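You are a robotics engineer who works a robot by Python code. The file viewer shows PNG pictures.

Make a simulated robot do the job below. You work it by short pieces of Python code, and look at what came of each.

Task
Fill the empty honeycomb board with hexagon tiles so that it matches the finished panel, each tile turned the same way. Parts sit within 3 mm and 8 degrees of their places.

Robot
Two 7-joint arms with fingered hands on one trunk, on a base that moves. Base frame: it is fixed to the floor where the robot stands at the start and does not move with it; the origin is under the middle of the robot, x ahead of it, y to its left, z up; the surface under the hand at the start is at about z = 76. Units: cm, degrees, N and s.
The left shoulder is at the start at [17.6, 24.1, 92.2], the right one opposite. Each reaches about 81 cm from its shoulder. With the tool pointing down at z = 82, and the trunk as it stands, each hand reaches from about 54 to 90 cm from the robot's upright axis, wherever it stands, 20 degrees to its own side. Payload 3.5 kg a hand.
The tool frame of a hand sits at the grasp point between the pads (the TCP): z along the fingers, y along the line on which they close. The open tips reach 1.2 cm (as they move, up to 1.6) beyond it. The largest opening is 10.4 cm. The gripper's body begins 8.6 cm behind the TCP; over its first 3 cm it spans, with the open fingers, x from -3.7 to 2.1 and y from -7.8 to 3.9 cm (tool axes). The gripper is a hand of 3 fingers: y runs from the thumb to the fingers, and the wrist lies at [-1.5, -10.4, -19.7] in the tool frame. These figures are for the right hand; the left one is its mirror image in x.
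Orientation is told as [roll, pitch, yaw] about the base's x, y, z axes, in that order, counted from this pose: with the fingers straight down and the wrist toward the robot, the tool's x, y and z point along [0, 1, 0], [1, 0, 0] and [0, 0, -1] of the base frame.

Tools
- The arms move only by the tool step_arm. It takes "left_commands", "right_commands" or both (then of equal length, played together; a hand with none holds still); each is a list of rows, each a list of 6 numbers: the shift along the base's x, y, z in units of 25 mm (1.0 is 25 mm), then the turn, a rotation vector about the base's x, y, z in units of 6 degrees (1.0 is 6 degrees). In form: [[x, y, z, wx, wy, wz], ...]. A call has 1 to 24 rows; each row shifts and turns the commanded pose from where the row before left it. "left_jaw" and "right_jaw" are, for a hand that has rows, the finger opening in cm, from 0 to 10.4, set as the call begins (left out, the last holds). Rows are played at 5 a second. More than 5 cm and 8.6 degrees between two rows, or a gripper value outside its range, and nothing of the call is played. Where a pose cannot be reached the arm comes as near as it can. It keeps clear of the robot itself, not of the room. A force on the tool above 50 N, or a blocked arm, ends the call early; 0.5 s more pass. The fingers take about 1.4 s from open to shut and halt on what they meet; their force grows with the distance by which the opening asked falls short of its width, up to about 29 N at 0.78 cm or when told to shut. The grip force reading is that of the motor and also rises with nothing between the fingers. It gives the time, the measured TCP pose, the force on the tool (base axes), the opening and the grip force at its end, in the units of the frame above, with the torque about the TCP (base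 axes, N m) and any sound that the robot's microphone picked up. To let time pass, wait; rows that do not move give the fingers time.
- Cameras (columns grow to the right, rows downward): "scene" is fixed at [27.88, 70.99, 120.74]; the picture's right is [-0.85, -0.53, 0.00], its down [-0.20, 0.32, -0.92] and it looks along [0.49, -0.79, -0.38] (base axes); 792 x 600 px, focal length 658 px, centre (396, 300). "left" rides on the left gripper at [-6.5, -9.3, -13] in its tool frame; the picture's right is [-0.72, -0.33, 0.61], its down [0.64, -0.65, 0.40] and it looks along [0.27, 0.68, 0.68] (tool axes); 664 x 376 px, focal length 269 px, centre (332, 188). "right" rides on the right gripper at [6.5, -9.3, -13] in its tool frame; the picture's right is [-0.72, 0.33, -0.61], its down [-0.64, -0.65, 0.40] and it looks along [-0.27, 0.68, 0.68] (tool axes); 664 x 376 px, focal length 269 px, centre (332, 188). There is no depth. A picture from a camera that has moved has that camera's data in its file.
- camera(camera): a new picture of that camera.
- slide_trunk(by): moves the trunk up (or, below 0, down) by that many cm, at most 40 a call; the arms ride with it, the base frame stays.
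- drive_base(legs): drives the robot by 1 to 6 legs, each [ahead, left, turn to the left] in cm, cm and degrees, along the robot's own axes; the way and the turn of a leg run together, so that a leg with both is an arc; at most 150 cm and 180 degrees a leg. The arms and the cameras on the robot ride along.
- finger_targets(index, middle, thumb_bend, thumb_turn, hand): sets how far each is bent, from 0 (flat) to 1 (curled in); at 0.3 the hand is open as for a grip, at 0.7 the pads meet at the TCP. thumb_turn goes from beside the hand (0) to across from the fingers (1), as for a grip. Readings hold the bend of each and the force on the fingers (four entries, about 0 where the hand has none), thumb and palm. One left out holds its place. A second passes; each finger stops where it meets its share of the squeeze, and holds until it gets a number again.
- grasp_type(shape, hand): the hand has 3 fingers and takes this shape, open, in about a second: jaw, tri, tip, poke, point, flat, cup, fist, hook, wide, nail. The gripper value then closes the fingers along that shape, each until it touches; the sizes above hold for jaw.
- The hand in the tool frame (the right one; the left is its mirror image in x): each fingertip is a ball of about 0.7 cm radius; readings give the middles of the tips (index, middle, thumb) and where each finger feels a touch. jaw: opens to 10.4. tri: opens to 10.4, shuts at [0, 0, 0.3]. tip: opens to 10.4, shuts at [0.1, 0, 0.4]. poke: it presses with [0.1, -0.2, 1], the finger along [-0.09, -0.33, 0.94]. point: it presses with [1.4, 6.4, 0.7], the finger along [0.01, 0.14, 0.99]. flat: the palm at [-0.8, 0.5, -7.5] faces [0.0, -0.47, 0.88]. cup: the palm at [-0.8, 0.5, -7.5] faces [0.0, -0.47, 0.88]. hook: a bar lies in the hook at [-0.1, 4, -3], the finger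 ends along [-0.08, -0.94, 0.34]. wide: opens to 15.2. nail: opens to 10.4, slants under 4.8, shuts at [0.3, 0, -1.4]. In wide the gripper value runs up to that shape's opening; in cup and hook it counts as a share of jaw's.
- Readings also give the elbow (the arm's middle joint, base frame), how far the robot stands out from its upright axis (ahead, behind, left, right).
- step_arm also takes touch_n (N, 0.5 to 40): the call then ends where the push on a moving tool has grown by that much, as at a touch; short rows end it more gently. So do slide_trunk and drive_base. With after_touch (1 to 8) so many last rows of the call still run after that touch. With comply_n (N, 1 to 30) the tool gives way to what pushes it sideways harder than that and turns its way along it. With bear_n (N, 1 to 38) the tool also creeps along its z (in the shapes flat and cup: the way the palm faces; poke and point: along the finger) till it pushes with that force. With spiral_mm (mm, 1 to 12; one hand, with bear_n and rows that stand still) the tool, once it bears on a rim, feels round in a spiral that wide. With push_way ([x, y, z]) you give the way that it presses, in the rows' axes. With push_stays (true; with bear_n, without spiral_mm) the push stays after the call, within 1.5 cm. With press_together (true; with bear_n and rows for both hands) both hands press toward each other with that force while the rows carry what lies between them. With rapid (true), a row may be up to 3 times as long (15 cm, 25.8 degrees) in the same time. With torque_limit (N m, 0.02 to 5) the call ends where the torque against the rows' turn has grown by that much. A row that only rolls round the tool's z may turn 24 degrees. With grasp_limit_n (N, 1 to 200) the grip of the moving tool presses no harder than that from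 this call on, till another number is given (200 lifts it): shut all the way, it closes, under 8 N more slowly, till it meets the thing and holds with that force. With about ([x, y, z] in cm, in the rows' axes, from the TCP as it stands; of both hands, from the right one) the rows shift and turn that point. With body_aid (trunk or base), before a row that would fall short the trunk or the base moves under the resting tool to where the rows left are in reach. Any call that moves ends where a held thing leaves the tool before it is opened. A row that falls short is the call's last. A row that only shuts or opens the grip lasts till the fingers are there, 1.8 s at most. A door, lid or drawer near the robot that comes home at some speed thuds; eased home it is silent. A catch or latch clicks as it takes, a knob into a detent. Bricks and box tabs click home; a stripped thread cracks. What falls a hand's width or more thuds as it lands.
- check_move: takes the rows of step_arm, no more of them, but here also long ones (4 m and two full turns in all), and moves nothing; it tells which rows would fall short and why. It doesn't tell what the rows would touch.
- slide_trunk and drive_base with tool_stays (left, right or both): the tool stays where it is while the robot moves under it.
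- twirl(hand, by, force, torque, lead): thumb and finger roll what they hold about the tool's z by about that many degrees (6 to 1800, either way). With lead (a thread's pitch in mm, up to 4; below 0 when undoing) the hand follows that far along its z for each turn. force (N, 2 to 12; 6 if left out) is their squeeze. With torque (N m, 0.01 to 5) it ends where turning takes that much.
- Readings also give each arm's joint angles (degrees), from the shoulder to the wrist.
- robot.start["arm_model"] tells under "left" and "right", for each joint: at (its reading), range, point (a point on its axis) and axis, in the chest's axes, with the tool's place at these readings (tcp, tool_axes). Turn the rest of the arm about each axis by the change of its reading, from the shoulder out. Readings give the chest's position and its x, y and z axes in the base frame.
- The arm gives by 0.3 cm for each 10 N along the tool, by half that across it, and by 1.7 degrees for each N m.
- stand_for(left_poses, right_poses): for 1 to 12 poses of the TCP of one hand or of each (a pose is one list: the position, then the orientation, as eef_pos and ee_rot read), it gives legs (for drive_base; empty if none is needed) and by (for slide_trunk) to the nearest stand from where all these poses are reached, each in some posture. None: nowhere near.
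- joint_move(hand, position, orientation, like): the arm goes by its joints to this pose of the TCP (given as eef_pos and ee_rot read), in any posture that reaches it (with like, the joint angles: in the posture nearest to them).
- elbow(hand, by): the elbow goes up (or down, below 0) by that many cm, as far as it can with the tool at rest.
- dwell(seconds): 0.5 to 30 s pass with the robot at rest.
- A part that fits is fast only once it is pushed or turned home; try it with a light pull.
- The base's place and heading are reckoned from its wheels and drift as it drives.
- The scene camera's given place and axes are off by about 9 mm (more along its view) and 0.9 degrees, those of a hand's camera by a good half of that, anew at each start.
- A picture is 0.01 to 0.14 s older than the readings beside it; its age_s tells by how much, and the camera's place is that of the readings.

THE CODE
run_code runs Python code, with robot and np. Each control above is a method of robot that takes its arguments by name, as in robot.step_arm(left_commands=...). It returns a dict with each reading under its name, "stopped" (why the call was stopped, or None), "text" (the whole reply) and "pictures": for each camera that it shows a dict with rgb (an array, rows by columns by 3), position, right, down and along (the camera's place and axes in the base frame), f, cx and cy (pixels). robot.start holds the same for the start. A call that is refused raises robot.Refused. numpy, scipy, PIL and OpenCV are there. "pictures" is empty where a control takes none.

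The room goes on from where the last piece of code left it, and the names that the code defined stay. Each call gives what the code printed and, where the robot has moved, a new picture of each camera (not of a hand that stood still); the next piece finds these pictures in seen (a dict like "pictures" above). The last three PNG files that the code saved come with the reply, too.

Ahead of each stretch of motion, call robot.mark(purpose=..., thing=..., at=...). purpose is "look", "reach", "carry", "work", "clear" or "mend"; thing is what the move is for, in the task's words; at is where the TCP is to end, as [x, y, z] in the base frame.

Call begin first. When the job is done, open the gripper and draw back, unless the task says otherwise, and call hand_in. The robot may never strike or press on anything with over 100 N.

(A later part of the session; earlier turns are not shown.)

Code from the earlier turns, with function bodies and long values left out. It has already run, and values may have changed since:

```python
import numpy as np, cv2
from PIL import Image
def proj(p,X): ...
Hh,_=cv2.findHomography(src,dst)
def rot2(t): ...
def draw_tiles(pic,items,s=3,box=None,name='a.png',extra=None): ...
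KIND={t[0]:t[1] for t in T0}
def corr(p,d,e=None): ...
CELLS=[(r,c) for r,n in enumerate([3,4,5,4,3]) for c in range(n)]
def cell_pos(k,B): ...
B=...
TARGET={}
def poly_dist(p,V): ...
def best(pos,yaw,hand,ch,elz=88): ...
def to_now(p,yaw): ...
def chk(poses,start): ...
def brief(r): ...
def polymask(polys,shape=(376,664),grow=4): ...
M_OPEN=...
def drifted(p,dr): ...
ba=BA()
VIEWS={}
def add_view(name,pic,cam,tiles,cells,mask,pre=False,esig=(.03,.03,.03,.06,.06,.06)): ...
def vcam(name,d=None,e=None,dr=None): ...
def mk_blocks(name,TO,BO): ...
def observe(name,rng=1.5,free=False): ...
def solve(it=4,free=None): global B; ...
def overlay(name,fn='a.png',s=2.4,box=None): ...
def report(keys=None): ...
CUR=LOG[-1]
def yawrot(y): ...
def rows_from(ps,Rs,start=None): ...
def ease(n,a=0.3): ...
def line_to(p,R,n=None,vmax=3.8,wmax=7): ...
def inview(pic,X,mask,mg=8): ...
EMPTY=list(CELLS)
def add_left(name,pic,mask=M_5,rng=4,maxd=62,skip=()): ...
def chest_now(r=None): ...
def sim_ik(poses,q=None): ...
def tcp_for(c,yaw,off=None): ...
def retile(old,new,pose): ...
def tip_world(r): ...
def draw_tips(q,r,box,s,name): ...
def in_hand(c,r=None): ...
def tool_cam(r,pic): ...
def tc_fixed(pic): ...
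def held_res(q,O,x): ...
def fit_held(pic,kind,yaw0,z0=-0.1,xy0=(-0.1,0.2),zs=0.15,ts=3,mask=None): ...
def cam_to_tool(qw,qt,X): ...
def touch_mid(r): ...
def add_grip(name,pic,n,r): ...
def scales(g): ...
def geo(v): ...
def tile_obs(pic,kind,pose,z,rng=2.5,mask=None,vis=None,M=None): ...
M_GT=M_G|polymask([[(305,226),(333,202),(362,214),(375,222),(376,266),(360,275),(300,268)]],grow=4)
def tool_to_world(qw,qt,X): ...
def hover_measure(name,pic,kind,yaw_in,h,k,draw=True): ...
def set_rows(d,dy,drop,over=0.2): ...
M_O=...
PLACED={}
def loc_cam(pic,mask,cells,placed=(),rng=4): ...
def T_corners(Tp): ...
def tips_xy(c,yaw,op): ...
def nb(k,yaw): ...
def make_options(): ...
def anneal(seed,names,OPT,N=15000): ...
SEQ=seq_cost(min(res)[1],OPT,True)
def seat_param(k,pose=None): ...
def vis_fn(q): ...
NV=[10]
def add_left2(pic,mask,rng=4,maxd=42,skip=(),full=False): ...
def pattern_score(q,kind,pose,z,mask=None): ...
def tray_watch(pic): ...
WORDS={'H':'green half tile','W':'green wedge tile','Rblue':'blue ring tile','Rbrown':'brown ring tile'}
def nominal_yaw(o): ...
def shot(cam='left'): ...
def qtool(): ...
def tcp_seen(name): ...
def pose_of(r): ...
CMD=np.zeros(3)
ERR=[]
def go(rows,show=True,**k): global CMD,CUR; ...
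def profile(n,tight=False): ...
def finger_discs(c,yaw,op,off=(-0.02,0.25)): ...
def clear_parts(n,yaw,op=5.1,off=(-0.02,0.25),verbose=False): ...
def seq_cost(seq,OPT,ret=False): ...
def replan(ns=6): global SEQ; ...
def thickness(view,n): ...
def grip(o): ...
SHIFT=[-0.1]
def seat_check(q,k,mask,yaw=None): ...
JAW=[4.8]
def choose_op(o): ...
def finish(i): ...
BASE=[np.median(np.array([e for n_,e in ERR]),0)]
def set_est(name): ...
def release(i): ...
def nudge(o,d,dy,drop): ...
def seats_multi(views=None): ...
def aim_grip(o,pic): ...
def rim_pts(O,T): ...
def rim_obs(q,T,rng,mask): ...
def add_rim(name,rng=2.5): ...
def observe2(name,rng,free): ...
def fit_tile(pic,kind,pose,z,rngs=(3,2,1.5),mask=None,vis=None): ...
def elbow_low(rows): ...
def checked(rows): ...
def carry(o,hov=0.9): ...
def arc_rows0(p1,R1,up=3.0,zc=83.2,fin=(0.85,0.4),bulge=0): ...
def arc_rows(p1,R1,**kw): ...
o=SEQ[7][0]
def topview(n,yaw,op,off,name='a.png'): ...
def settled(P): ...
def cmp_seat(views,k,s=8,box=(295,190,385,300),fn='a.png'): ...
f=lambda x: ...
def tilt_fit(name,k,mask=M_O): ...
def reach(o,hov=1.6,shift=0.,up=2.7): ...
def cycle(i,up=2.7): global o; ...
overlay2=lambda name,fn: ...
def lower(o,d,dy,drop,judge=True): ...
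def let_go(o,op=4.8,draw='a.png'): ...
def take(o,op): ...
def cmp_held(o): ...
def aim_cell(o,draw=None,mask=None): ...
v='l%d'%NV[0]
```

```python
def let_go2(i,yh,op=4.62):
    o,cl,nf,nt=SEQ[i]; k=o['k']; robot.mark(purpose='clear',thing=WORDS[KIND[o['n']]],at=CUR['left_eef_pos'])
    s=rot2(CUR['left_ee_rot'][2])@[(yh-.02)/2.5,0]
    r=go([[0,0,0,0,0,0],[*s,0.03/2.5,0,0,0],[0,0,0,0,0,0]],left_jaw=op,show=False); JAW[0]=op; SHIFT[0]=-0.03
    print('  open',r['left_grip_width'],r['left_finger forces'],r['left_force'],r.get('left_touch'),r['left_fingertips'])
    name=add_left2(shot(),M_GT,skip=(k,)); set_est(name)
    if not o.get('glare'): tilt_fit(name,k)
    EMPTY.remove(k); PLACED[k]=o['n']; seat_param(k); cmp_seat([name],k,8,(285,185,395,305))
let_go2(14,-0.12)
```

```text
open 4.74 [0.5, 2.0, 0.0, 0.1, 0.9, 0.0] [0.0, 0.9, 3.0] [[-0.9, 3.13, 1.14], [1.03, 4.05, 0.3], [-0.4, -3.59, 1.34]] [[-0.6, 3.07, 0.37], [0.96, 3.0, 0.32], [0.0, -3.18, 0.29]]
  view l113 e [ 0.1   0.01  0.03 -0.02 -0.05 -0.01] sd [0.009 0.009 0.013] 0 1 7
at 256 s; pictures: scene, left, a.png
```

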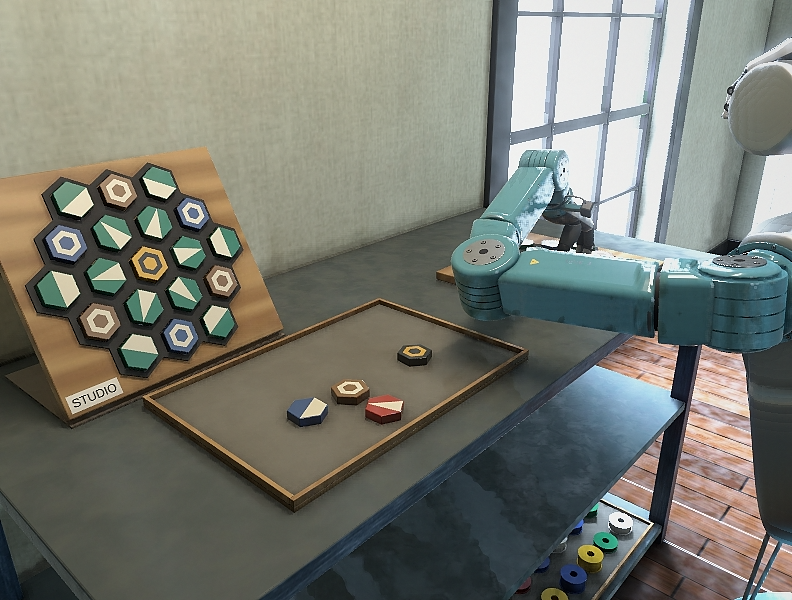

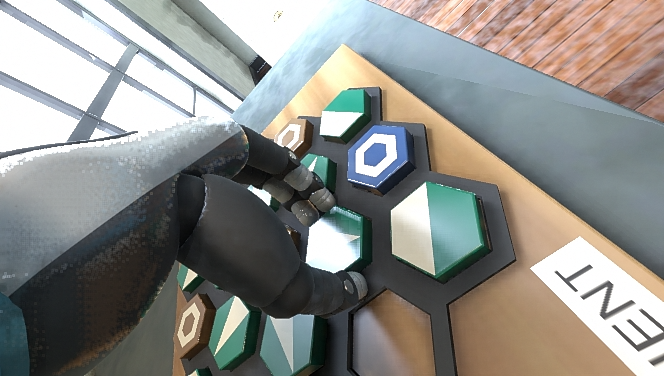

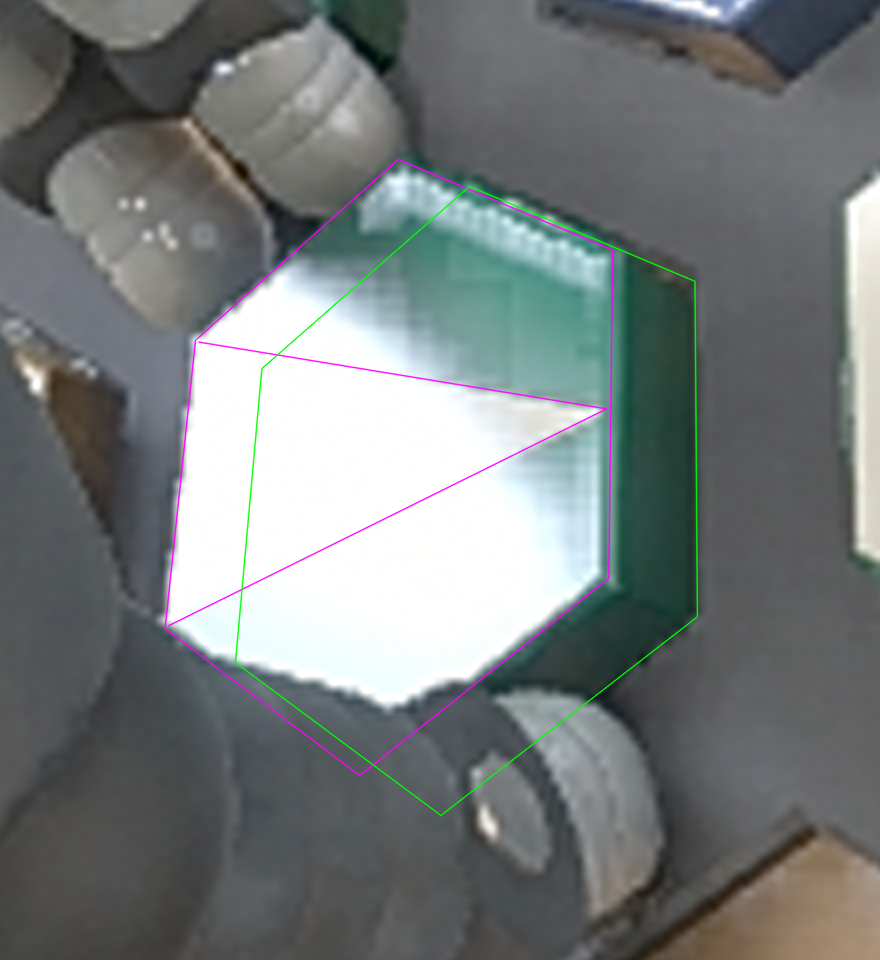

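```python
def finish(i):
    o,cl,nf,nt=SEQ[i]; carry(o,hov=0.9); lower(o,*aim_cell(o))
SHIFT[0]=-0.08; SEQ[15][0]['minsc']=.6; cycle(15)
```

```text
B3 -> (3, 0) neighbour at fingers/thumb True False
  tray (scene camera): changed or hidden: []
  opening [ 5.   -0.04  0.22  0.33  1.57]
  rows 19 lowest elbow 89.5 joint margin 29
  t 260.3 pos [72.36, 10.48, 79.58] rot [-0.3, 0.1, -65.4] F [-0.3, -0.1, -0.4] w 4.68 elbow [41.94, 20.11, 94.13] stop None
  tile B3 shift [ 0.   -0.05 -0.26] rms 0.11 27 pattern 0.93 [139, 106, 74]
  view l114 e [ 0.    0.02 -0.02 -0.01 -0.    0.08] sd [0.01  0.009 0.011] 4 0 0
  correction [-0.09  0.   -1.48] -0.1 vs commanded [ 0.09 -0.   -0.12]
  down [72.14, 10.66, 78.12] [-0.5, -0.5, -0.1] [0.1, 0.0, 0.0, 0.1, 0.0, 0.0] None None
  view l115 e [ 0.07  0.04 -0.06 -0.    0.02 -0.03] sd [0.008 0.008 0.01 ] 4 0 0
  height over tile top 0.08
  grip w 4.0 f 10.0 [5.7, 3.5, 0.1, 0.0, 9.6, 0.0] [[-0.61, 2.23, 0.34], [1.11, 2.17, 0.32], [0.02, -2.17, 0.27]] [-0.1, -0.7, -0.4]
  view l116 e [ 0.08  0.04 -0.05  0.01  0.03 -0.04] sd [0.009 0.008 0.011] 4 0 0
  in hand [-0.01  0.28 -0.07] 59.6 touch mid 0.02 moved [-0.01  0.03 -0.36] z 78.17
  rows 18 lowest elbow 88.5 joint margin 15
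  t 267.1 pos [61.89, -38.04, 79.98] rot [0.0, 0.1, -39.9] F [-0.1, 0.6, -0.7] w 3.89 elbow [61.8, -5.35, 88.87] stop None
  view l117 e [ 0.08 -0.03  0.07  0.05  0.    0.04] sd [0.01  0.012 0.015] 0 0 13
  held [-0.05, 0.3, 59.54] slip [-0.04  0.03] touch mid -0.03 rms 0.13 25 pattern 1.0 | need [-0.02 -0.03] dyaw 0.4 drop 0.83
  lowered [61.73, -37.95, 79.44] [-0.3, -1.7, 2.5] [6.5, 5.2, 0.0, 0.0, 10.8, 0.1] [[-0.63, 2.22, 0.36], [0.97, 2.35, 0.67], [0.02, -2.32, 0.43]] None
  view l118 e [ 0.02 -0.08  0.01  0.08  0.05  0.03] sd [0.01  0.011 0.015] 0 0 12
  held [-0.07, 0.27, 60.55] slip [-0.06 -0.  ] touch mid -0.02 rms 0.11 26 pattern 1.0 | need [ 0.07 -0.01] dyaw -1.2 drop 0.36
  eased [61.74, -37.97, 79.43] [0.2, 0.8, 5.1] [6.4, 5.2, 0.1, 0.0, 13.1, 0.0] None
  view l119 e [-0.03 -0.05 -0.05  0.14  0.02 -0.01] sd [0.01  0.011 0.015] 0 0 12
  held [-0.08, 0.26, 60.46] slip [-0.07 -0.02] touch mid -0.12 rms 0.08 26 pattern 1.0 | need [0.08 0.01] dyaw -0.1 drop 0.34
Traceback (most recent call last):
  File "code69", line 13, in cycle
    o['op']=choose_op(o); reach(o,shift=SHIFT[0],up=up); aim_grip(o,shot()); set_est('l%d'%NV[0]); take(o,o['op']); finish(i)
                                                                                                                    ~~~~~~^^^
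  File "code84", line 3, in finish
    o,cl,nf,nt=SEQ[i]; carry(o,hov=0.9); lower(o,*aim_cell(o))
                                         ~~~~~^^^^^^^^^^^^^^^^
  File "code71", line 23, in lower
    if judge and not(inside or centred): nudge(o,d,dy,drop)
                                         ~~~~~^^^^^^^^^^^^^
  File "code51", line 5, in nudge
    d,dy,drop=aim_cell(o); assert drop<0.33 and np.linalg.norm(d)<0.11 and abs(dy)<2.4 and not r['stopped'],'not in the opening'
                                  ^^^^^^^^^^^^^^^^^^^^^^^^^^^^^^^^^^^^^^^^^^^^^^^^^^^^^^^^^^^^^^^^^^^^^^^^^
AssertionError: not in the opening
at 269 s; pictures: scene, left
```

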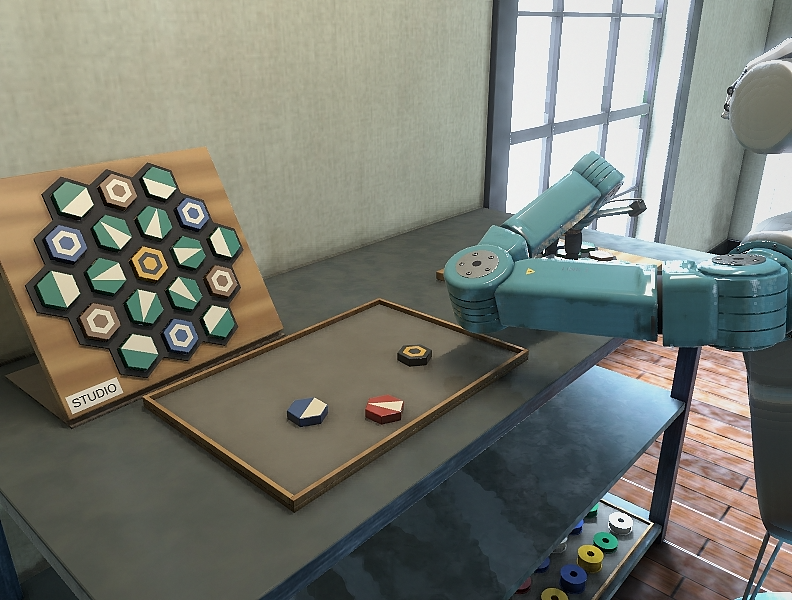

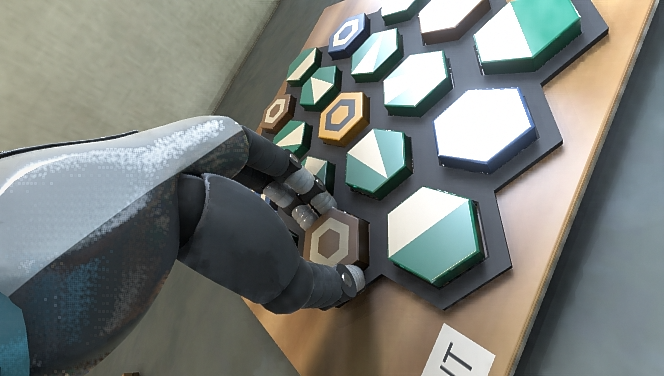

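```python
r=go([[0.02/2.5,0,0.13/2.5,0,0,0]]); print(r['left_finger forces']); d,dy,drop=aim_cell(o,'a.png')
```

```text
t 269.7 pos [61.87, -38.15, 79.32] rot [-0.3, 0.1, -40.4] F [-1.8, 0.3, 2.8] w 3.87 elbow [61.45, -5.11, 88.3] stop None
[6.0, 5.9, 0.0, 0.0, 11.3, 0.1]
  view l120 e [ 0.02 -0.02  0.09  0.1   0.07 -0.01] sd [0.009 0.011 0.014] 0 0 12
  held [-0.07, 0.29, 60.14] slip [-0.06  0.02] touch mid -0.05 rms 0.12 26 pattern 1.0 | need [-0.02 -0.02] dyaw 0.2 drop 0.3
at 270 s; pictures: scene, a.png
```

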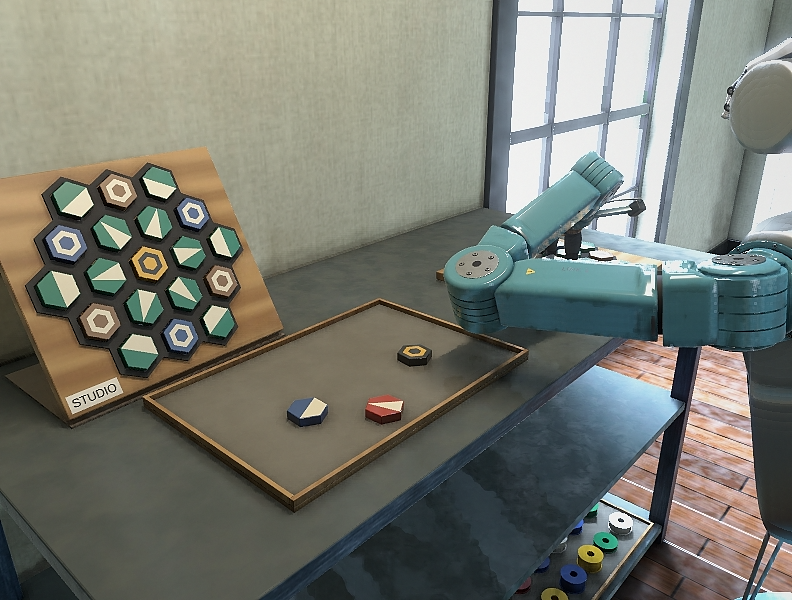

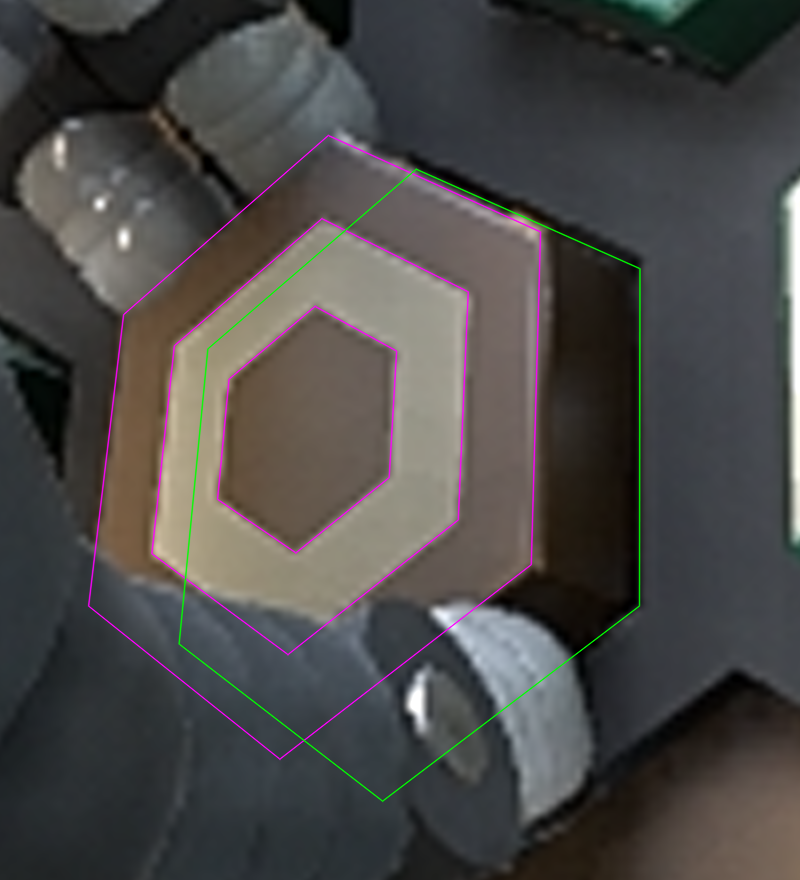

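```python
let_go2(15,-0.05)
```

```text
open 4.58 [0.0, 1.9, 0.0, 0.1, 0.1, 0.0] [-1.1, 0.8, 0.7] [None, [0.98, 3.79, 0.52], None] [[-0.62, 2.96, 0.39], [1.07, 3.08, 0.51], [0.03, -3.22, 0.25]]
  view l121 e [ 0.04 -0.02  0.05  0.09  0.05  0.03] sd [0.009 0.011 0.014] 0 0 12
   (3, 0) flat fit [-0.01  0.04 -0.44] rms 0.14 | x,y,yaw,z,tilts [-0.04  0.05  0.    0.03  0.3   0.05] +- [0.06 0.5  0.49]
at 271 s; pictures: scene, left, a.png
```

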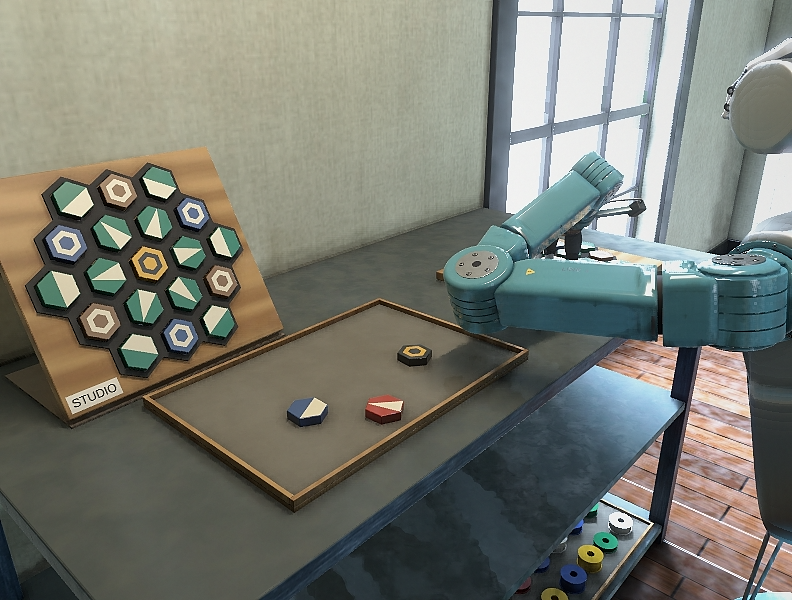

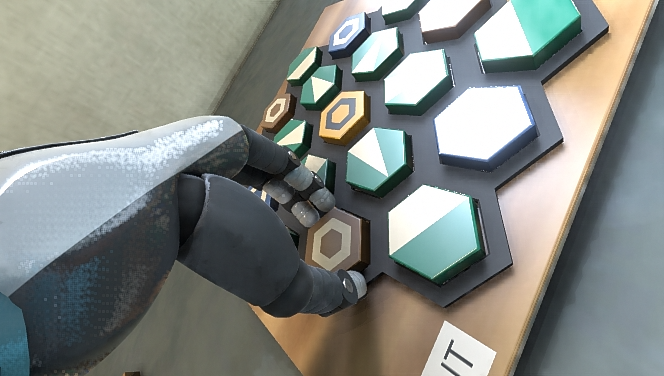

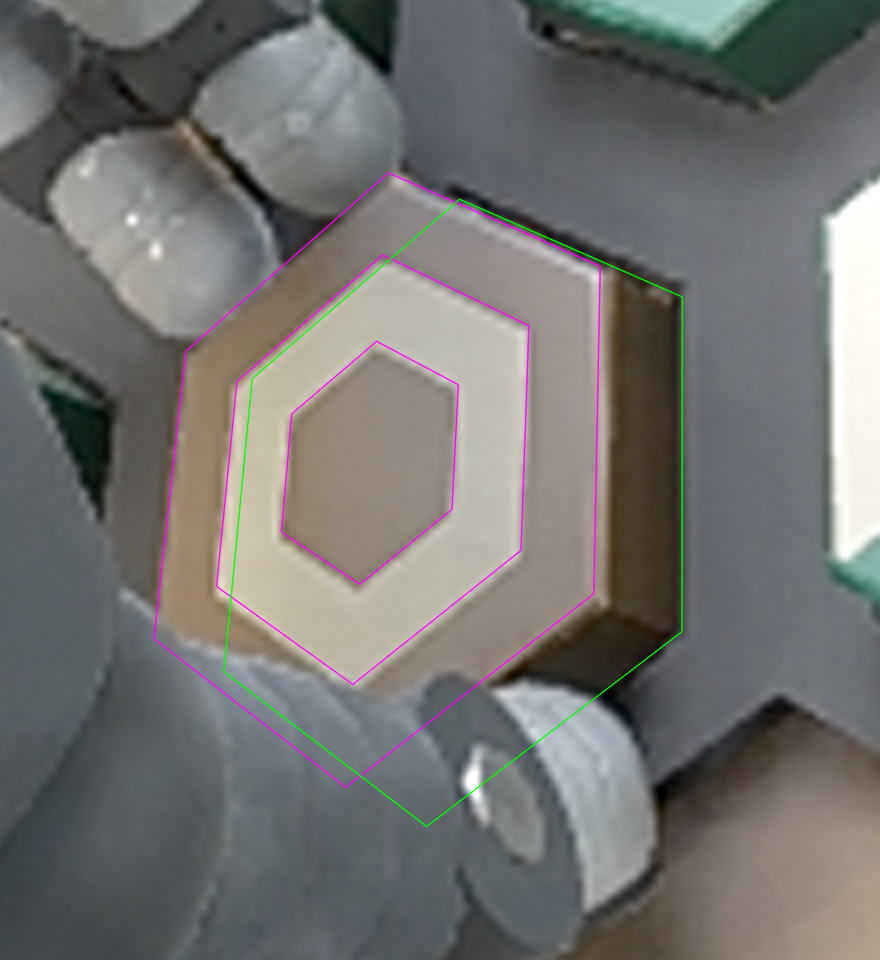

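```python
BASE[0]=np.median([e for n_,e in ERR[-9:]],0); p=CMD+BASE[0]
robot.mark(purpose='clear',thing='honeycomb board',at=[float(p[0]),float(p[1]),float(p[2]+6.5)])
s=rot2(-40)@[-0.03/2.5,0]
r=go([[*s,.5/2.5,0,0,0],[0,0,1.5/2.5,0,0,0],[0,0,2.4/2.5,0,0,0],[0,0,1.6/2.5,0,0,0],[0,0,.5/2.5,0,0,0]])
v=add_left2(shot(),M_O); set_est(v)
for k in VIEWS[v]['placed']: tilt_fit(v,k,M_O)
q=dict(vcam(v)); q['rgb']=(255*(q['rgb']/255.)**0.8).astype(np.uint8)
draw_tiles(q,[(TARGET[k][0],np.r_[cell_pos(k,B),B[2]+TARGET[k][1]],ba.v['zp'][0]) for k in CELLS],6,(280,130,500,340),'a.png')
```

```text
t 272.6 pos [61.76, -37.96, 85.81] rot [-0.2, 0.1, -40.4] F [0.0, -1.0, -0.3] w 4.59 elbow [61.54, -6.65, 92.42] stop None
  view l122 e [0.04 0.01 0.13 0.07 0.11 0.12] sd [0.014 0.017 0.019] 0 0 16
   (2, 2) flat fit [-0.02 -0.01  0.65] rms 0.08 | x,y,yaw,z,tilts [-0.02 -0.01  0.43 -0.   -0.26 -0.01] +- [0.05 0.57 0.5 ]
   (1, 1) flat fit [ 0.02 -0.03  0.12] rms 0.17 | x,y,yaw,z,tilts [-0.   -0.01  0.73  0.03 -0.37 -0.07] +- [0.05 1.2  0.85]
   (0, 1) flat fit [-0.05 -0.    0.12] rms 0.1 | x,y,yaw,z,tilts [-0.01 -0.02  1.7  -0.02 -0.07 -0.07] +- [0.04 0.82 0.63]
   (1, 3) flat fit [ 0.01 -0.08 -0.36] rms 0.27 | x,y,yaw,z,tilts [-0.02 -0.04  0.54  0.04 -0.1  -0.05] +- [0.04 0.68 0.75]
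   (1, 2) flat fit [-0.   -0.04 -1.27] rms 0.09 | x,y,yaw,z,tilts [-0.02 -0.03 -0.69  0.02  0.1  -0.27] +- [0.04 0.76 0.7 ]
   (4, 2) flat fit [ 0.01  0.01 -1.24] rms 0.19 | x,y,yaw,z,tilts [ 0.01  0.02 -1.64  0.02 -0.32  1.6 ] +- [0.06 0.54 0.73]
   (0, 2) flat fit [-0.09  0.03 -1.13] rms 0.23 | x,y,yaw,z,tilts [-0.04 -0.02 -1.37 -0.01 -1.03 -0.39] +- [0.04 1.11 0.95]
   (2, 4) flat fit [-0.07  0.09  2.75] rms 0.22 | x,y,yaw,z,tilts [-0.   -0.02  2.51 -0.12  1.36 -0.89] +- [0.09 2.49 0.92]
   (2, 3) flat fit [-0.01  0.02 -1.17] rms 0.13 | x,y,yaw,z,tilts [-0.   -0.02 -1.69 -0.03 -0.45  1.33] +- [0.05 0.59 0.8 ]
   (3, 3) flat fit [-0.05 -0.1   0.6 ] rms 0.07 | x,y,yaw,z,tilts [-0.06 -0.06  0.59  0.03  0.32  0.19] +- [0.08 1.05 1.09]
   (4, 1) flat fit [-0.03 -0.05 -2.74] rms 0.36 | x,y,yaw,z,tilts [ 0.02 -0.15  0.63 -0.23  1.07  0.2 ] +- [0.1  1.01 1.11]
   (3, 2) flat fit [ 0.03 -0.08 -0.19] rms 0.23 | x,y,yaw,z,tilts [ 0.01 -0.08 -0.11  0.01  1.19  0.62] +- [0.08 1.   1.08]
   (2, 1) flat fit [ 0.03 -0.05 -0.99] rms 0.14 | x,y,yaw,z,tilts [-0.04 -0.04 -0.25  0.09  0.19  0.5 ] +- [0.07 1.05 0.8 ]
   (4, 0) flat fit [ 0.03  0.02 -0.94] rms 0.19 | x,y,yaw,z,tilts [ 0.03  0.04 -1.17 -0.   -0.63  0.77] +- [0.07 1.34 1.4 ]
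   (3, 1) flat fit [ 0.02 -0.03 -0.5 ] rms 0.28 | x,y,yaw,z,tilts [ 0.03 -0.03 -1.02 -0.02 -0.41  1.43] +- [0.09 0.98 0.93]
   (3, 0) flat fit [-0.02  0.06 -0.42] rms 0.15 | x,y,yaw,z,tilts [-0.04  0.06 -0.05  0.04  0.18  0.47] +- [0.08 0.79 0.65]
at 273 s; pictures: scene, left, a.png
```

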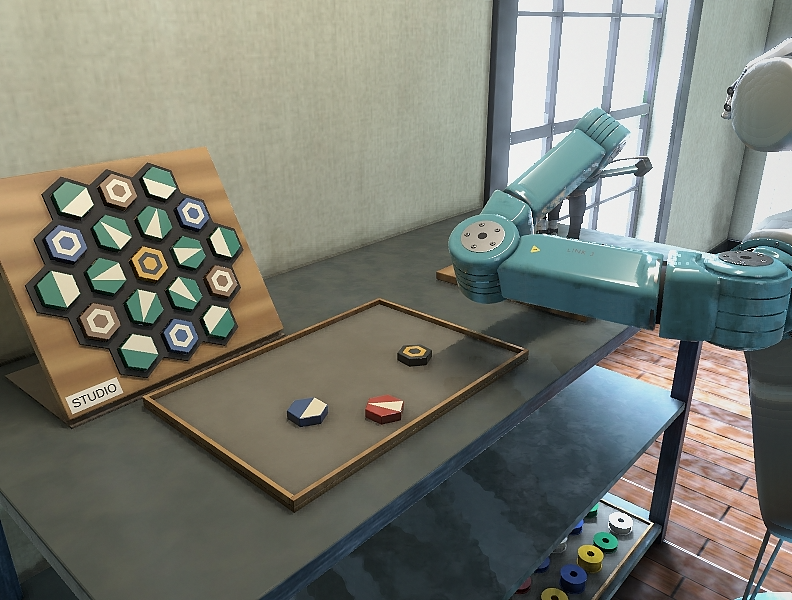

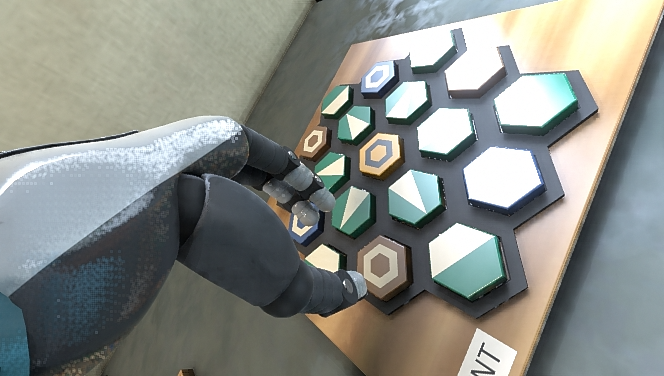

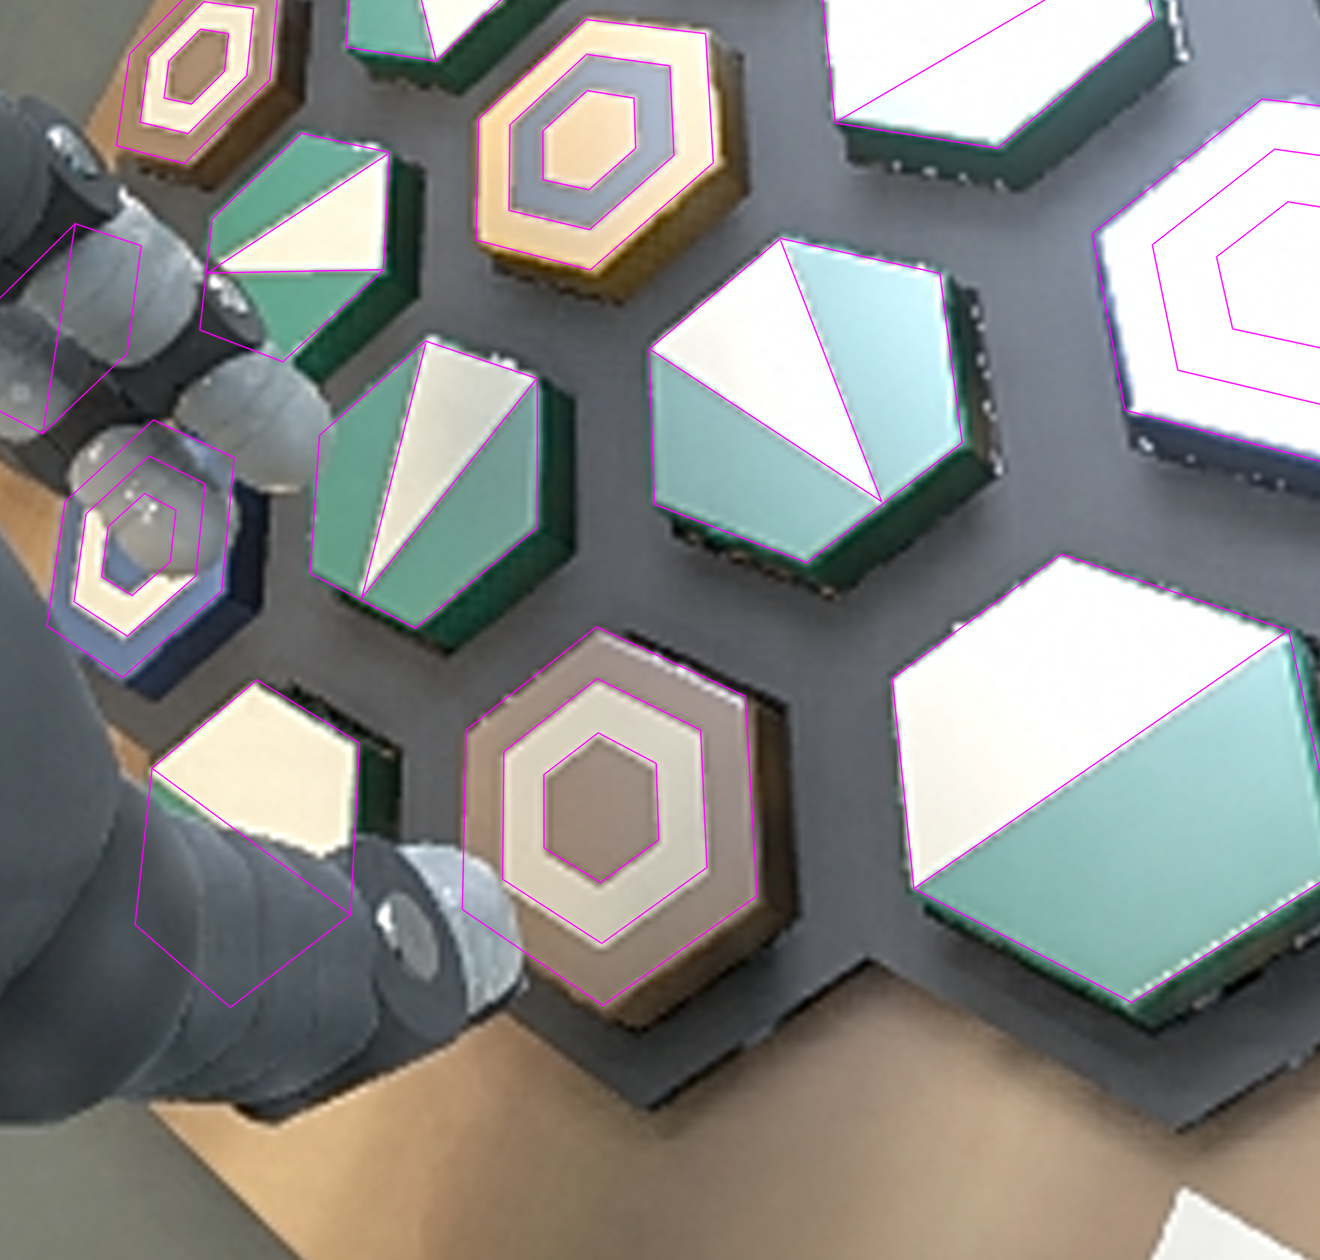

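```python
robot.mark(purpose='clear',thing='honeycomb board',at=[60.0,-28.5,105.0])
rows=line_to([60,-28.5,105],yawrot(-25)); tx=robot.check_move(left_commands=rows.tolist())['text']; assert tx.startswith('every row is in reach'),tx
r=go(rows,left_jaw=10.4)
v=add_left2(shot(),M_OPEN,maxd=60); print(len(VIEWS[v]['placed']))
q=vcam(v); zt=ba.v['zp'][0]
for k in CELLS:
    kind=TARGET[k][0]; c=cell_pos(k,B); y0=B[2]+TARGET[k][1]; pose,e,O=fit_tile(q,kind,[*c,y0],zt,(2,1.5),M_OPEN)
    print(k,kind,'off mm',np.round((pose[:2]-c)*10,1),'dyaw',round(pose[2]-y0,1),'pattern',pattern_score(q,kind,np.r_[c,y0],zt,M_OPEN))
gx,gy=np.meshgrid(np.arange(1000),np.arange(900)); uv=np.stack([(450-gy)/150,(500-gx)/150],-1)*B[4]
W=np.dstack([B[:2]+uv@rot2(B[2]).T,np.full(gx.shape,zt)]); m=proj(q,W).astype(np.float32)-.5
top=cv2.remap(q['rgb'],m[...,0],m[...,1],cv2.INTER_CUBIC); pan=cv2.warpPerspective(shot('scene')['rgb'],Hh,(1000,900),flags=cv2.INTER_CUBIC)
Image.fromarray(np.hstack([pan[:,60:920],top[:,60:920]])).save('a.png')
qs=corr(shot('scene'),ba.v['dscene']); draw_tiles(qs,[(TARGET[k][0],np.r_[cell_pos(k,B),B[2]+TARGET[k][1]],zt) for k in CELLS],7,(430,215,680,330),'b.png'); tray_watch(shot('scene'))
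```

```text
t 274.7 pos [59.89, -28.6, 104.89] rot [0.0, -0.2, -25.0] F [0.4, 1.0, 0.7] w 9.9 elbow [55.85, -0.61, 108.52] stop None
  view l123 e [ 0.    0.09  0.03  0.04  0.08 -0.08] sd [0.033 0.033 0.031] 0 0 19
19
(0, 0) H off mm [ 0.2 -0.4] dyaw -2.4 pattern (1.0, [68, 122, 95])
(0, 1) Rbrown off mm [-0.4 -0.1] dyaw -2.0 pattern (1.0, [149, 125, 105])
(0, 2) H off mm [-0.6  0.3] dyaw -1.6 pattern (1.0, [116, 161, 155])
(1, 0) Rblue off mm [0.1 0.1] dyaw -1.0 pattern (1.0, [97, 112, 138])
(1, 1) W off mm [ 0.3 -0.3] dyaw -0.4 pattern (1.0, [99, 155, 142])
(1, 2) W off mm [ 0.  -0.4] dyaw -0.3 pattern (0.9954128440366973, [142, 187, 185])
(1, 3) Rblue off mm [ 0.2 -0.6] dyaw -3.6 pattern (0.0, [228, 246, 255])
(2, 0) H off mm [0.2 0.4] dyaw -0.1 pattern (1.0, [83, 136, 114])
(2, 1) W off mm [ 0.1 -0.6] dyaw -0.3 pattern (1.0, [110, 158, 151])
(2, 2) Ryellow off mm [-0.3 -0.1] dyaw 1.2 pattern (0.9879518072289156, [253, 240, 225])
(2, 3) W off mm [-0.1  0.4] dyaw -1.0 pattern (0.0, [255, 255, 255])
(2, 4) H off mm [-0.8  0.7] dyaw -1.8 pattern (0.0, [255, 255, 255])
(3, 0) Rbrown off mm [-0.3  0.5] dyaw -0.1 pattern (1.0, [166, 150, 143])
(3, 1) W off mm [ 0.3 -0.2] dyaw -0.5 pattern (0.7935779816513762, [186, 228, 237])
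(3, 2) W off mm [ 0.3 -0.8] dyaw -0.8 pattern (0.0, [255, 255, 255])
(3, 3) Rbrown off mm [-0.4 -0.9] dyaw -0.5 pattern (0.0, [255, 255, 255])
(4, 0) H off mm [ 0.4 -0.1] dyaw -0.7 pattern (1.0, [147, 195, 197])
(4, 1) Rblue off mm [-0.2 -0.2] dyaw -0.1 pattern (0.0, [254, 255, 255])
(4, 2) H off mm [0.3 0.4] dyaw -0.8 pattern (0.0, [255, 255, 255])
  tray (scene camera): changed or hidden: []
at 275 s; pictures: scene, left, a.png, b.png
```

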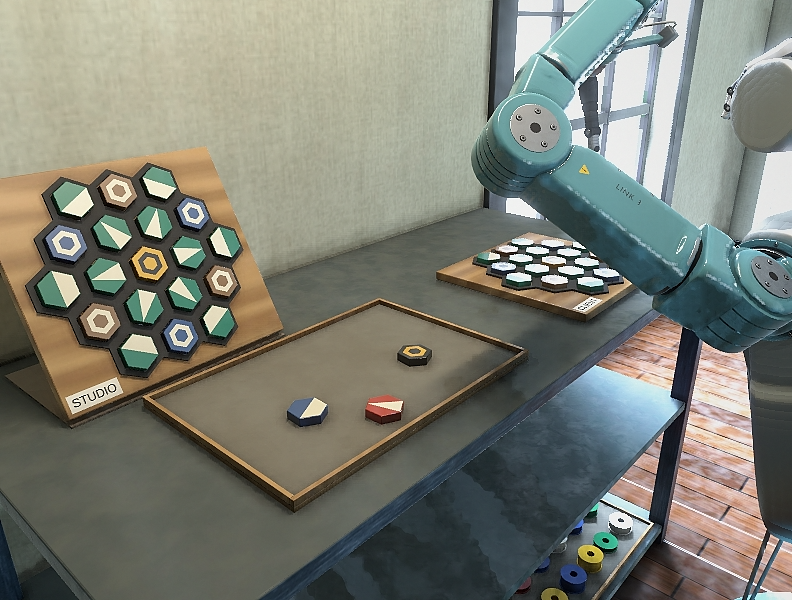

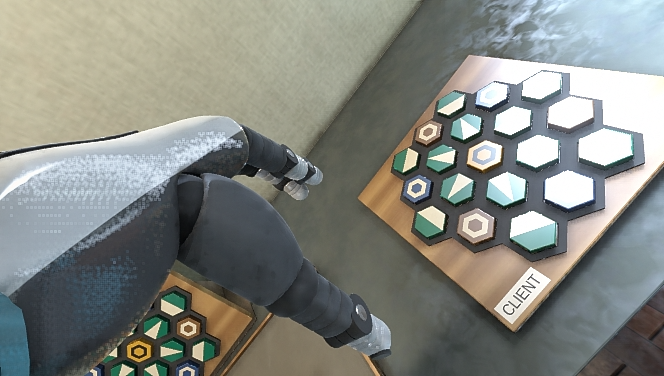

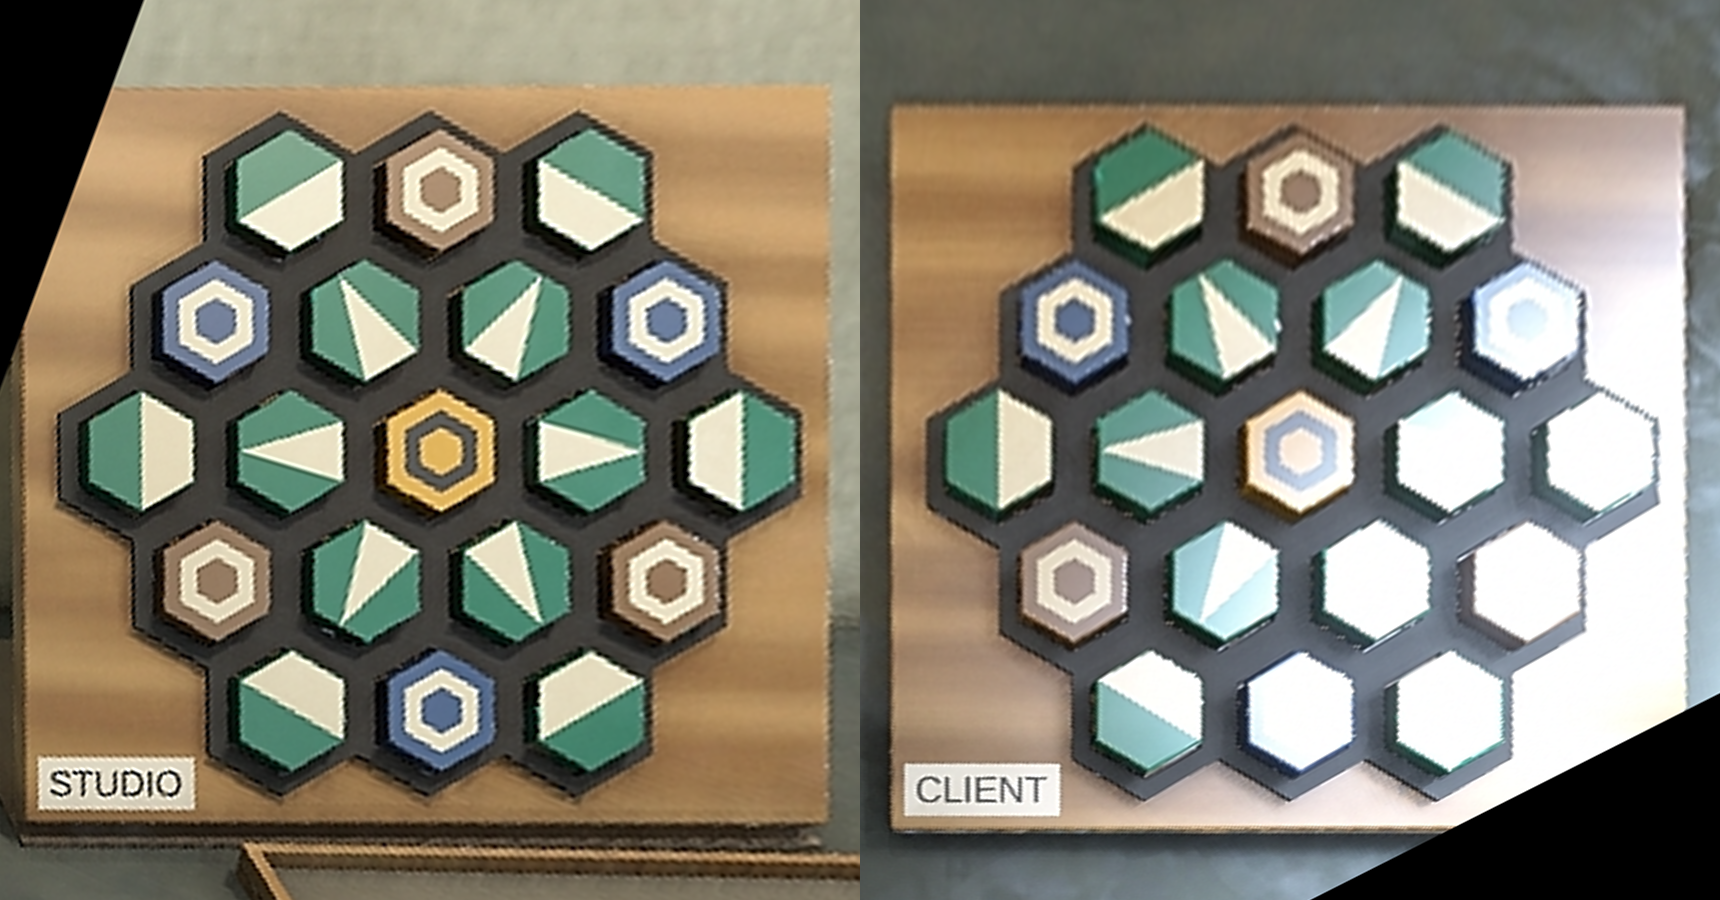

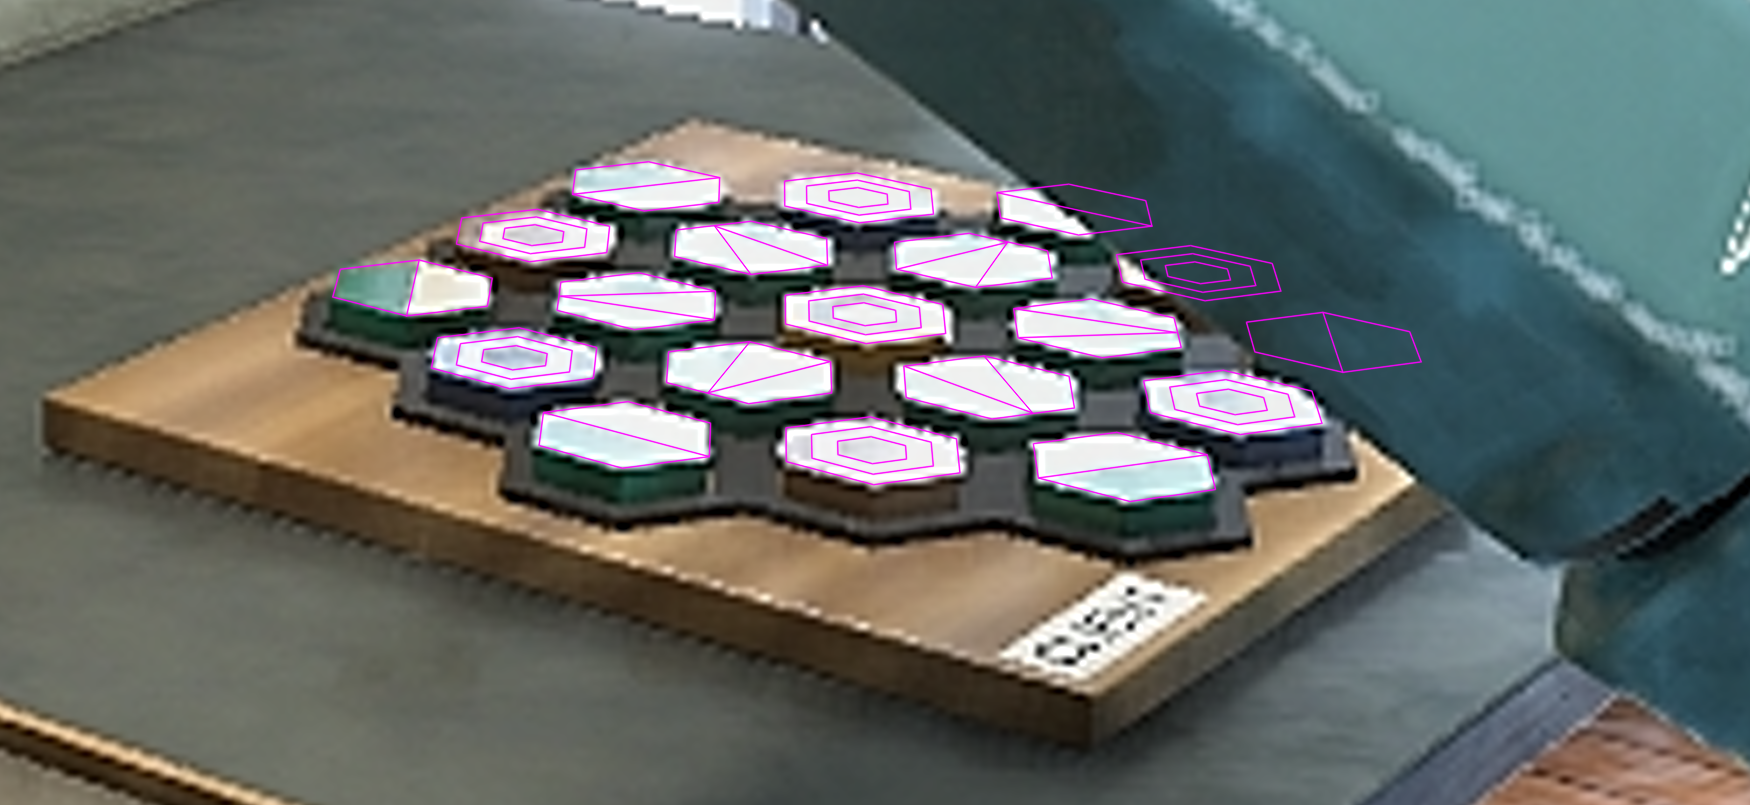

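```python
from PIL import Image
ims={}
for c in ['scene','left','right']:
    r=robot.camera(camera=c)
    p=r['pictures'][c]
    ims[c]=p
    im=Image.fromarray(np.asarray(p['rgb']).astype(np.uint8))
    im=im.resize((im.width*2,im.height*2),Image.LANCZOS)
    im.save(f'final_{c}.png')
print(r['text'][:1500])
```

```text
taken
at 275 s; pictures: final_scene.png, final_left.png, final_right.png
```

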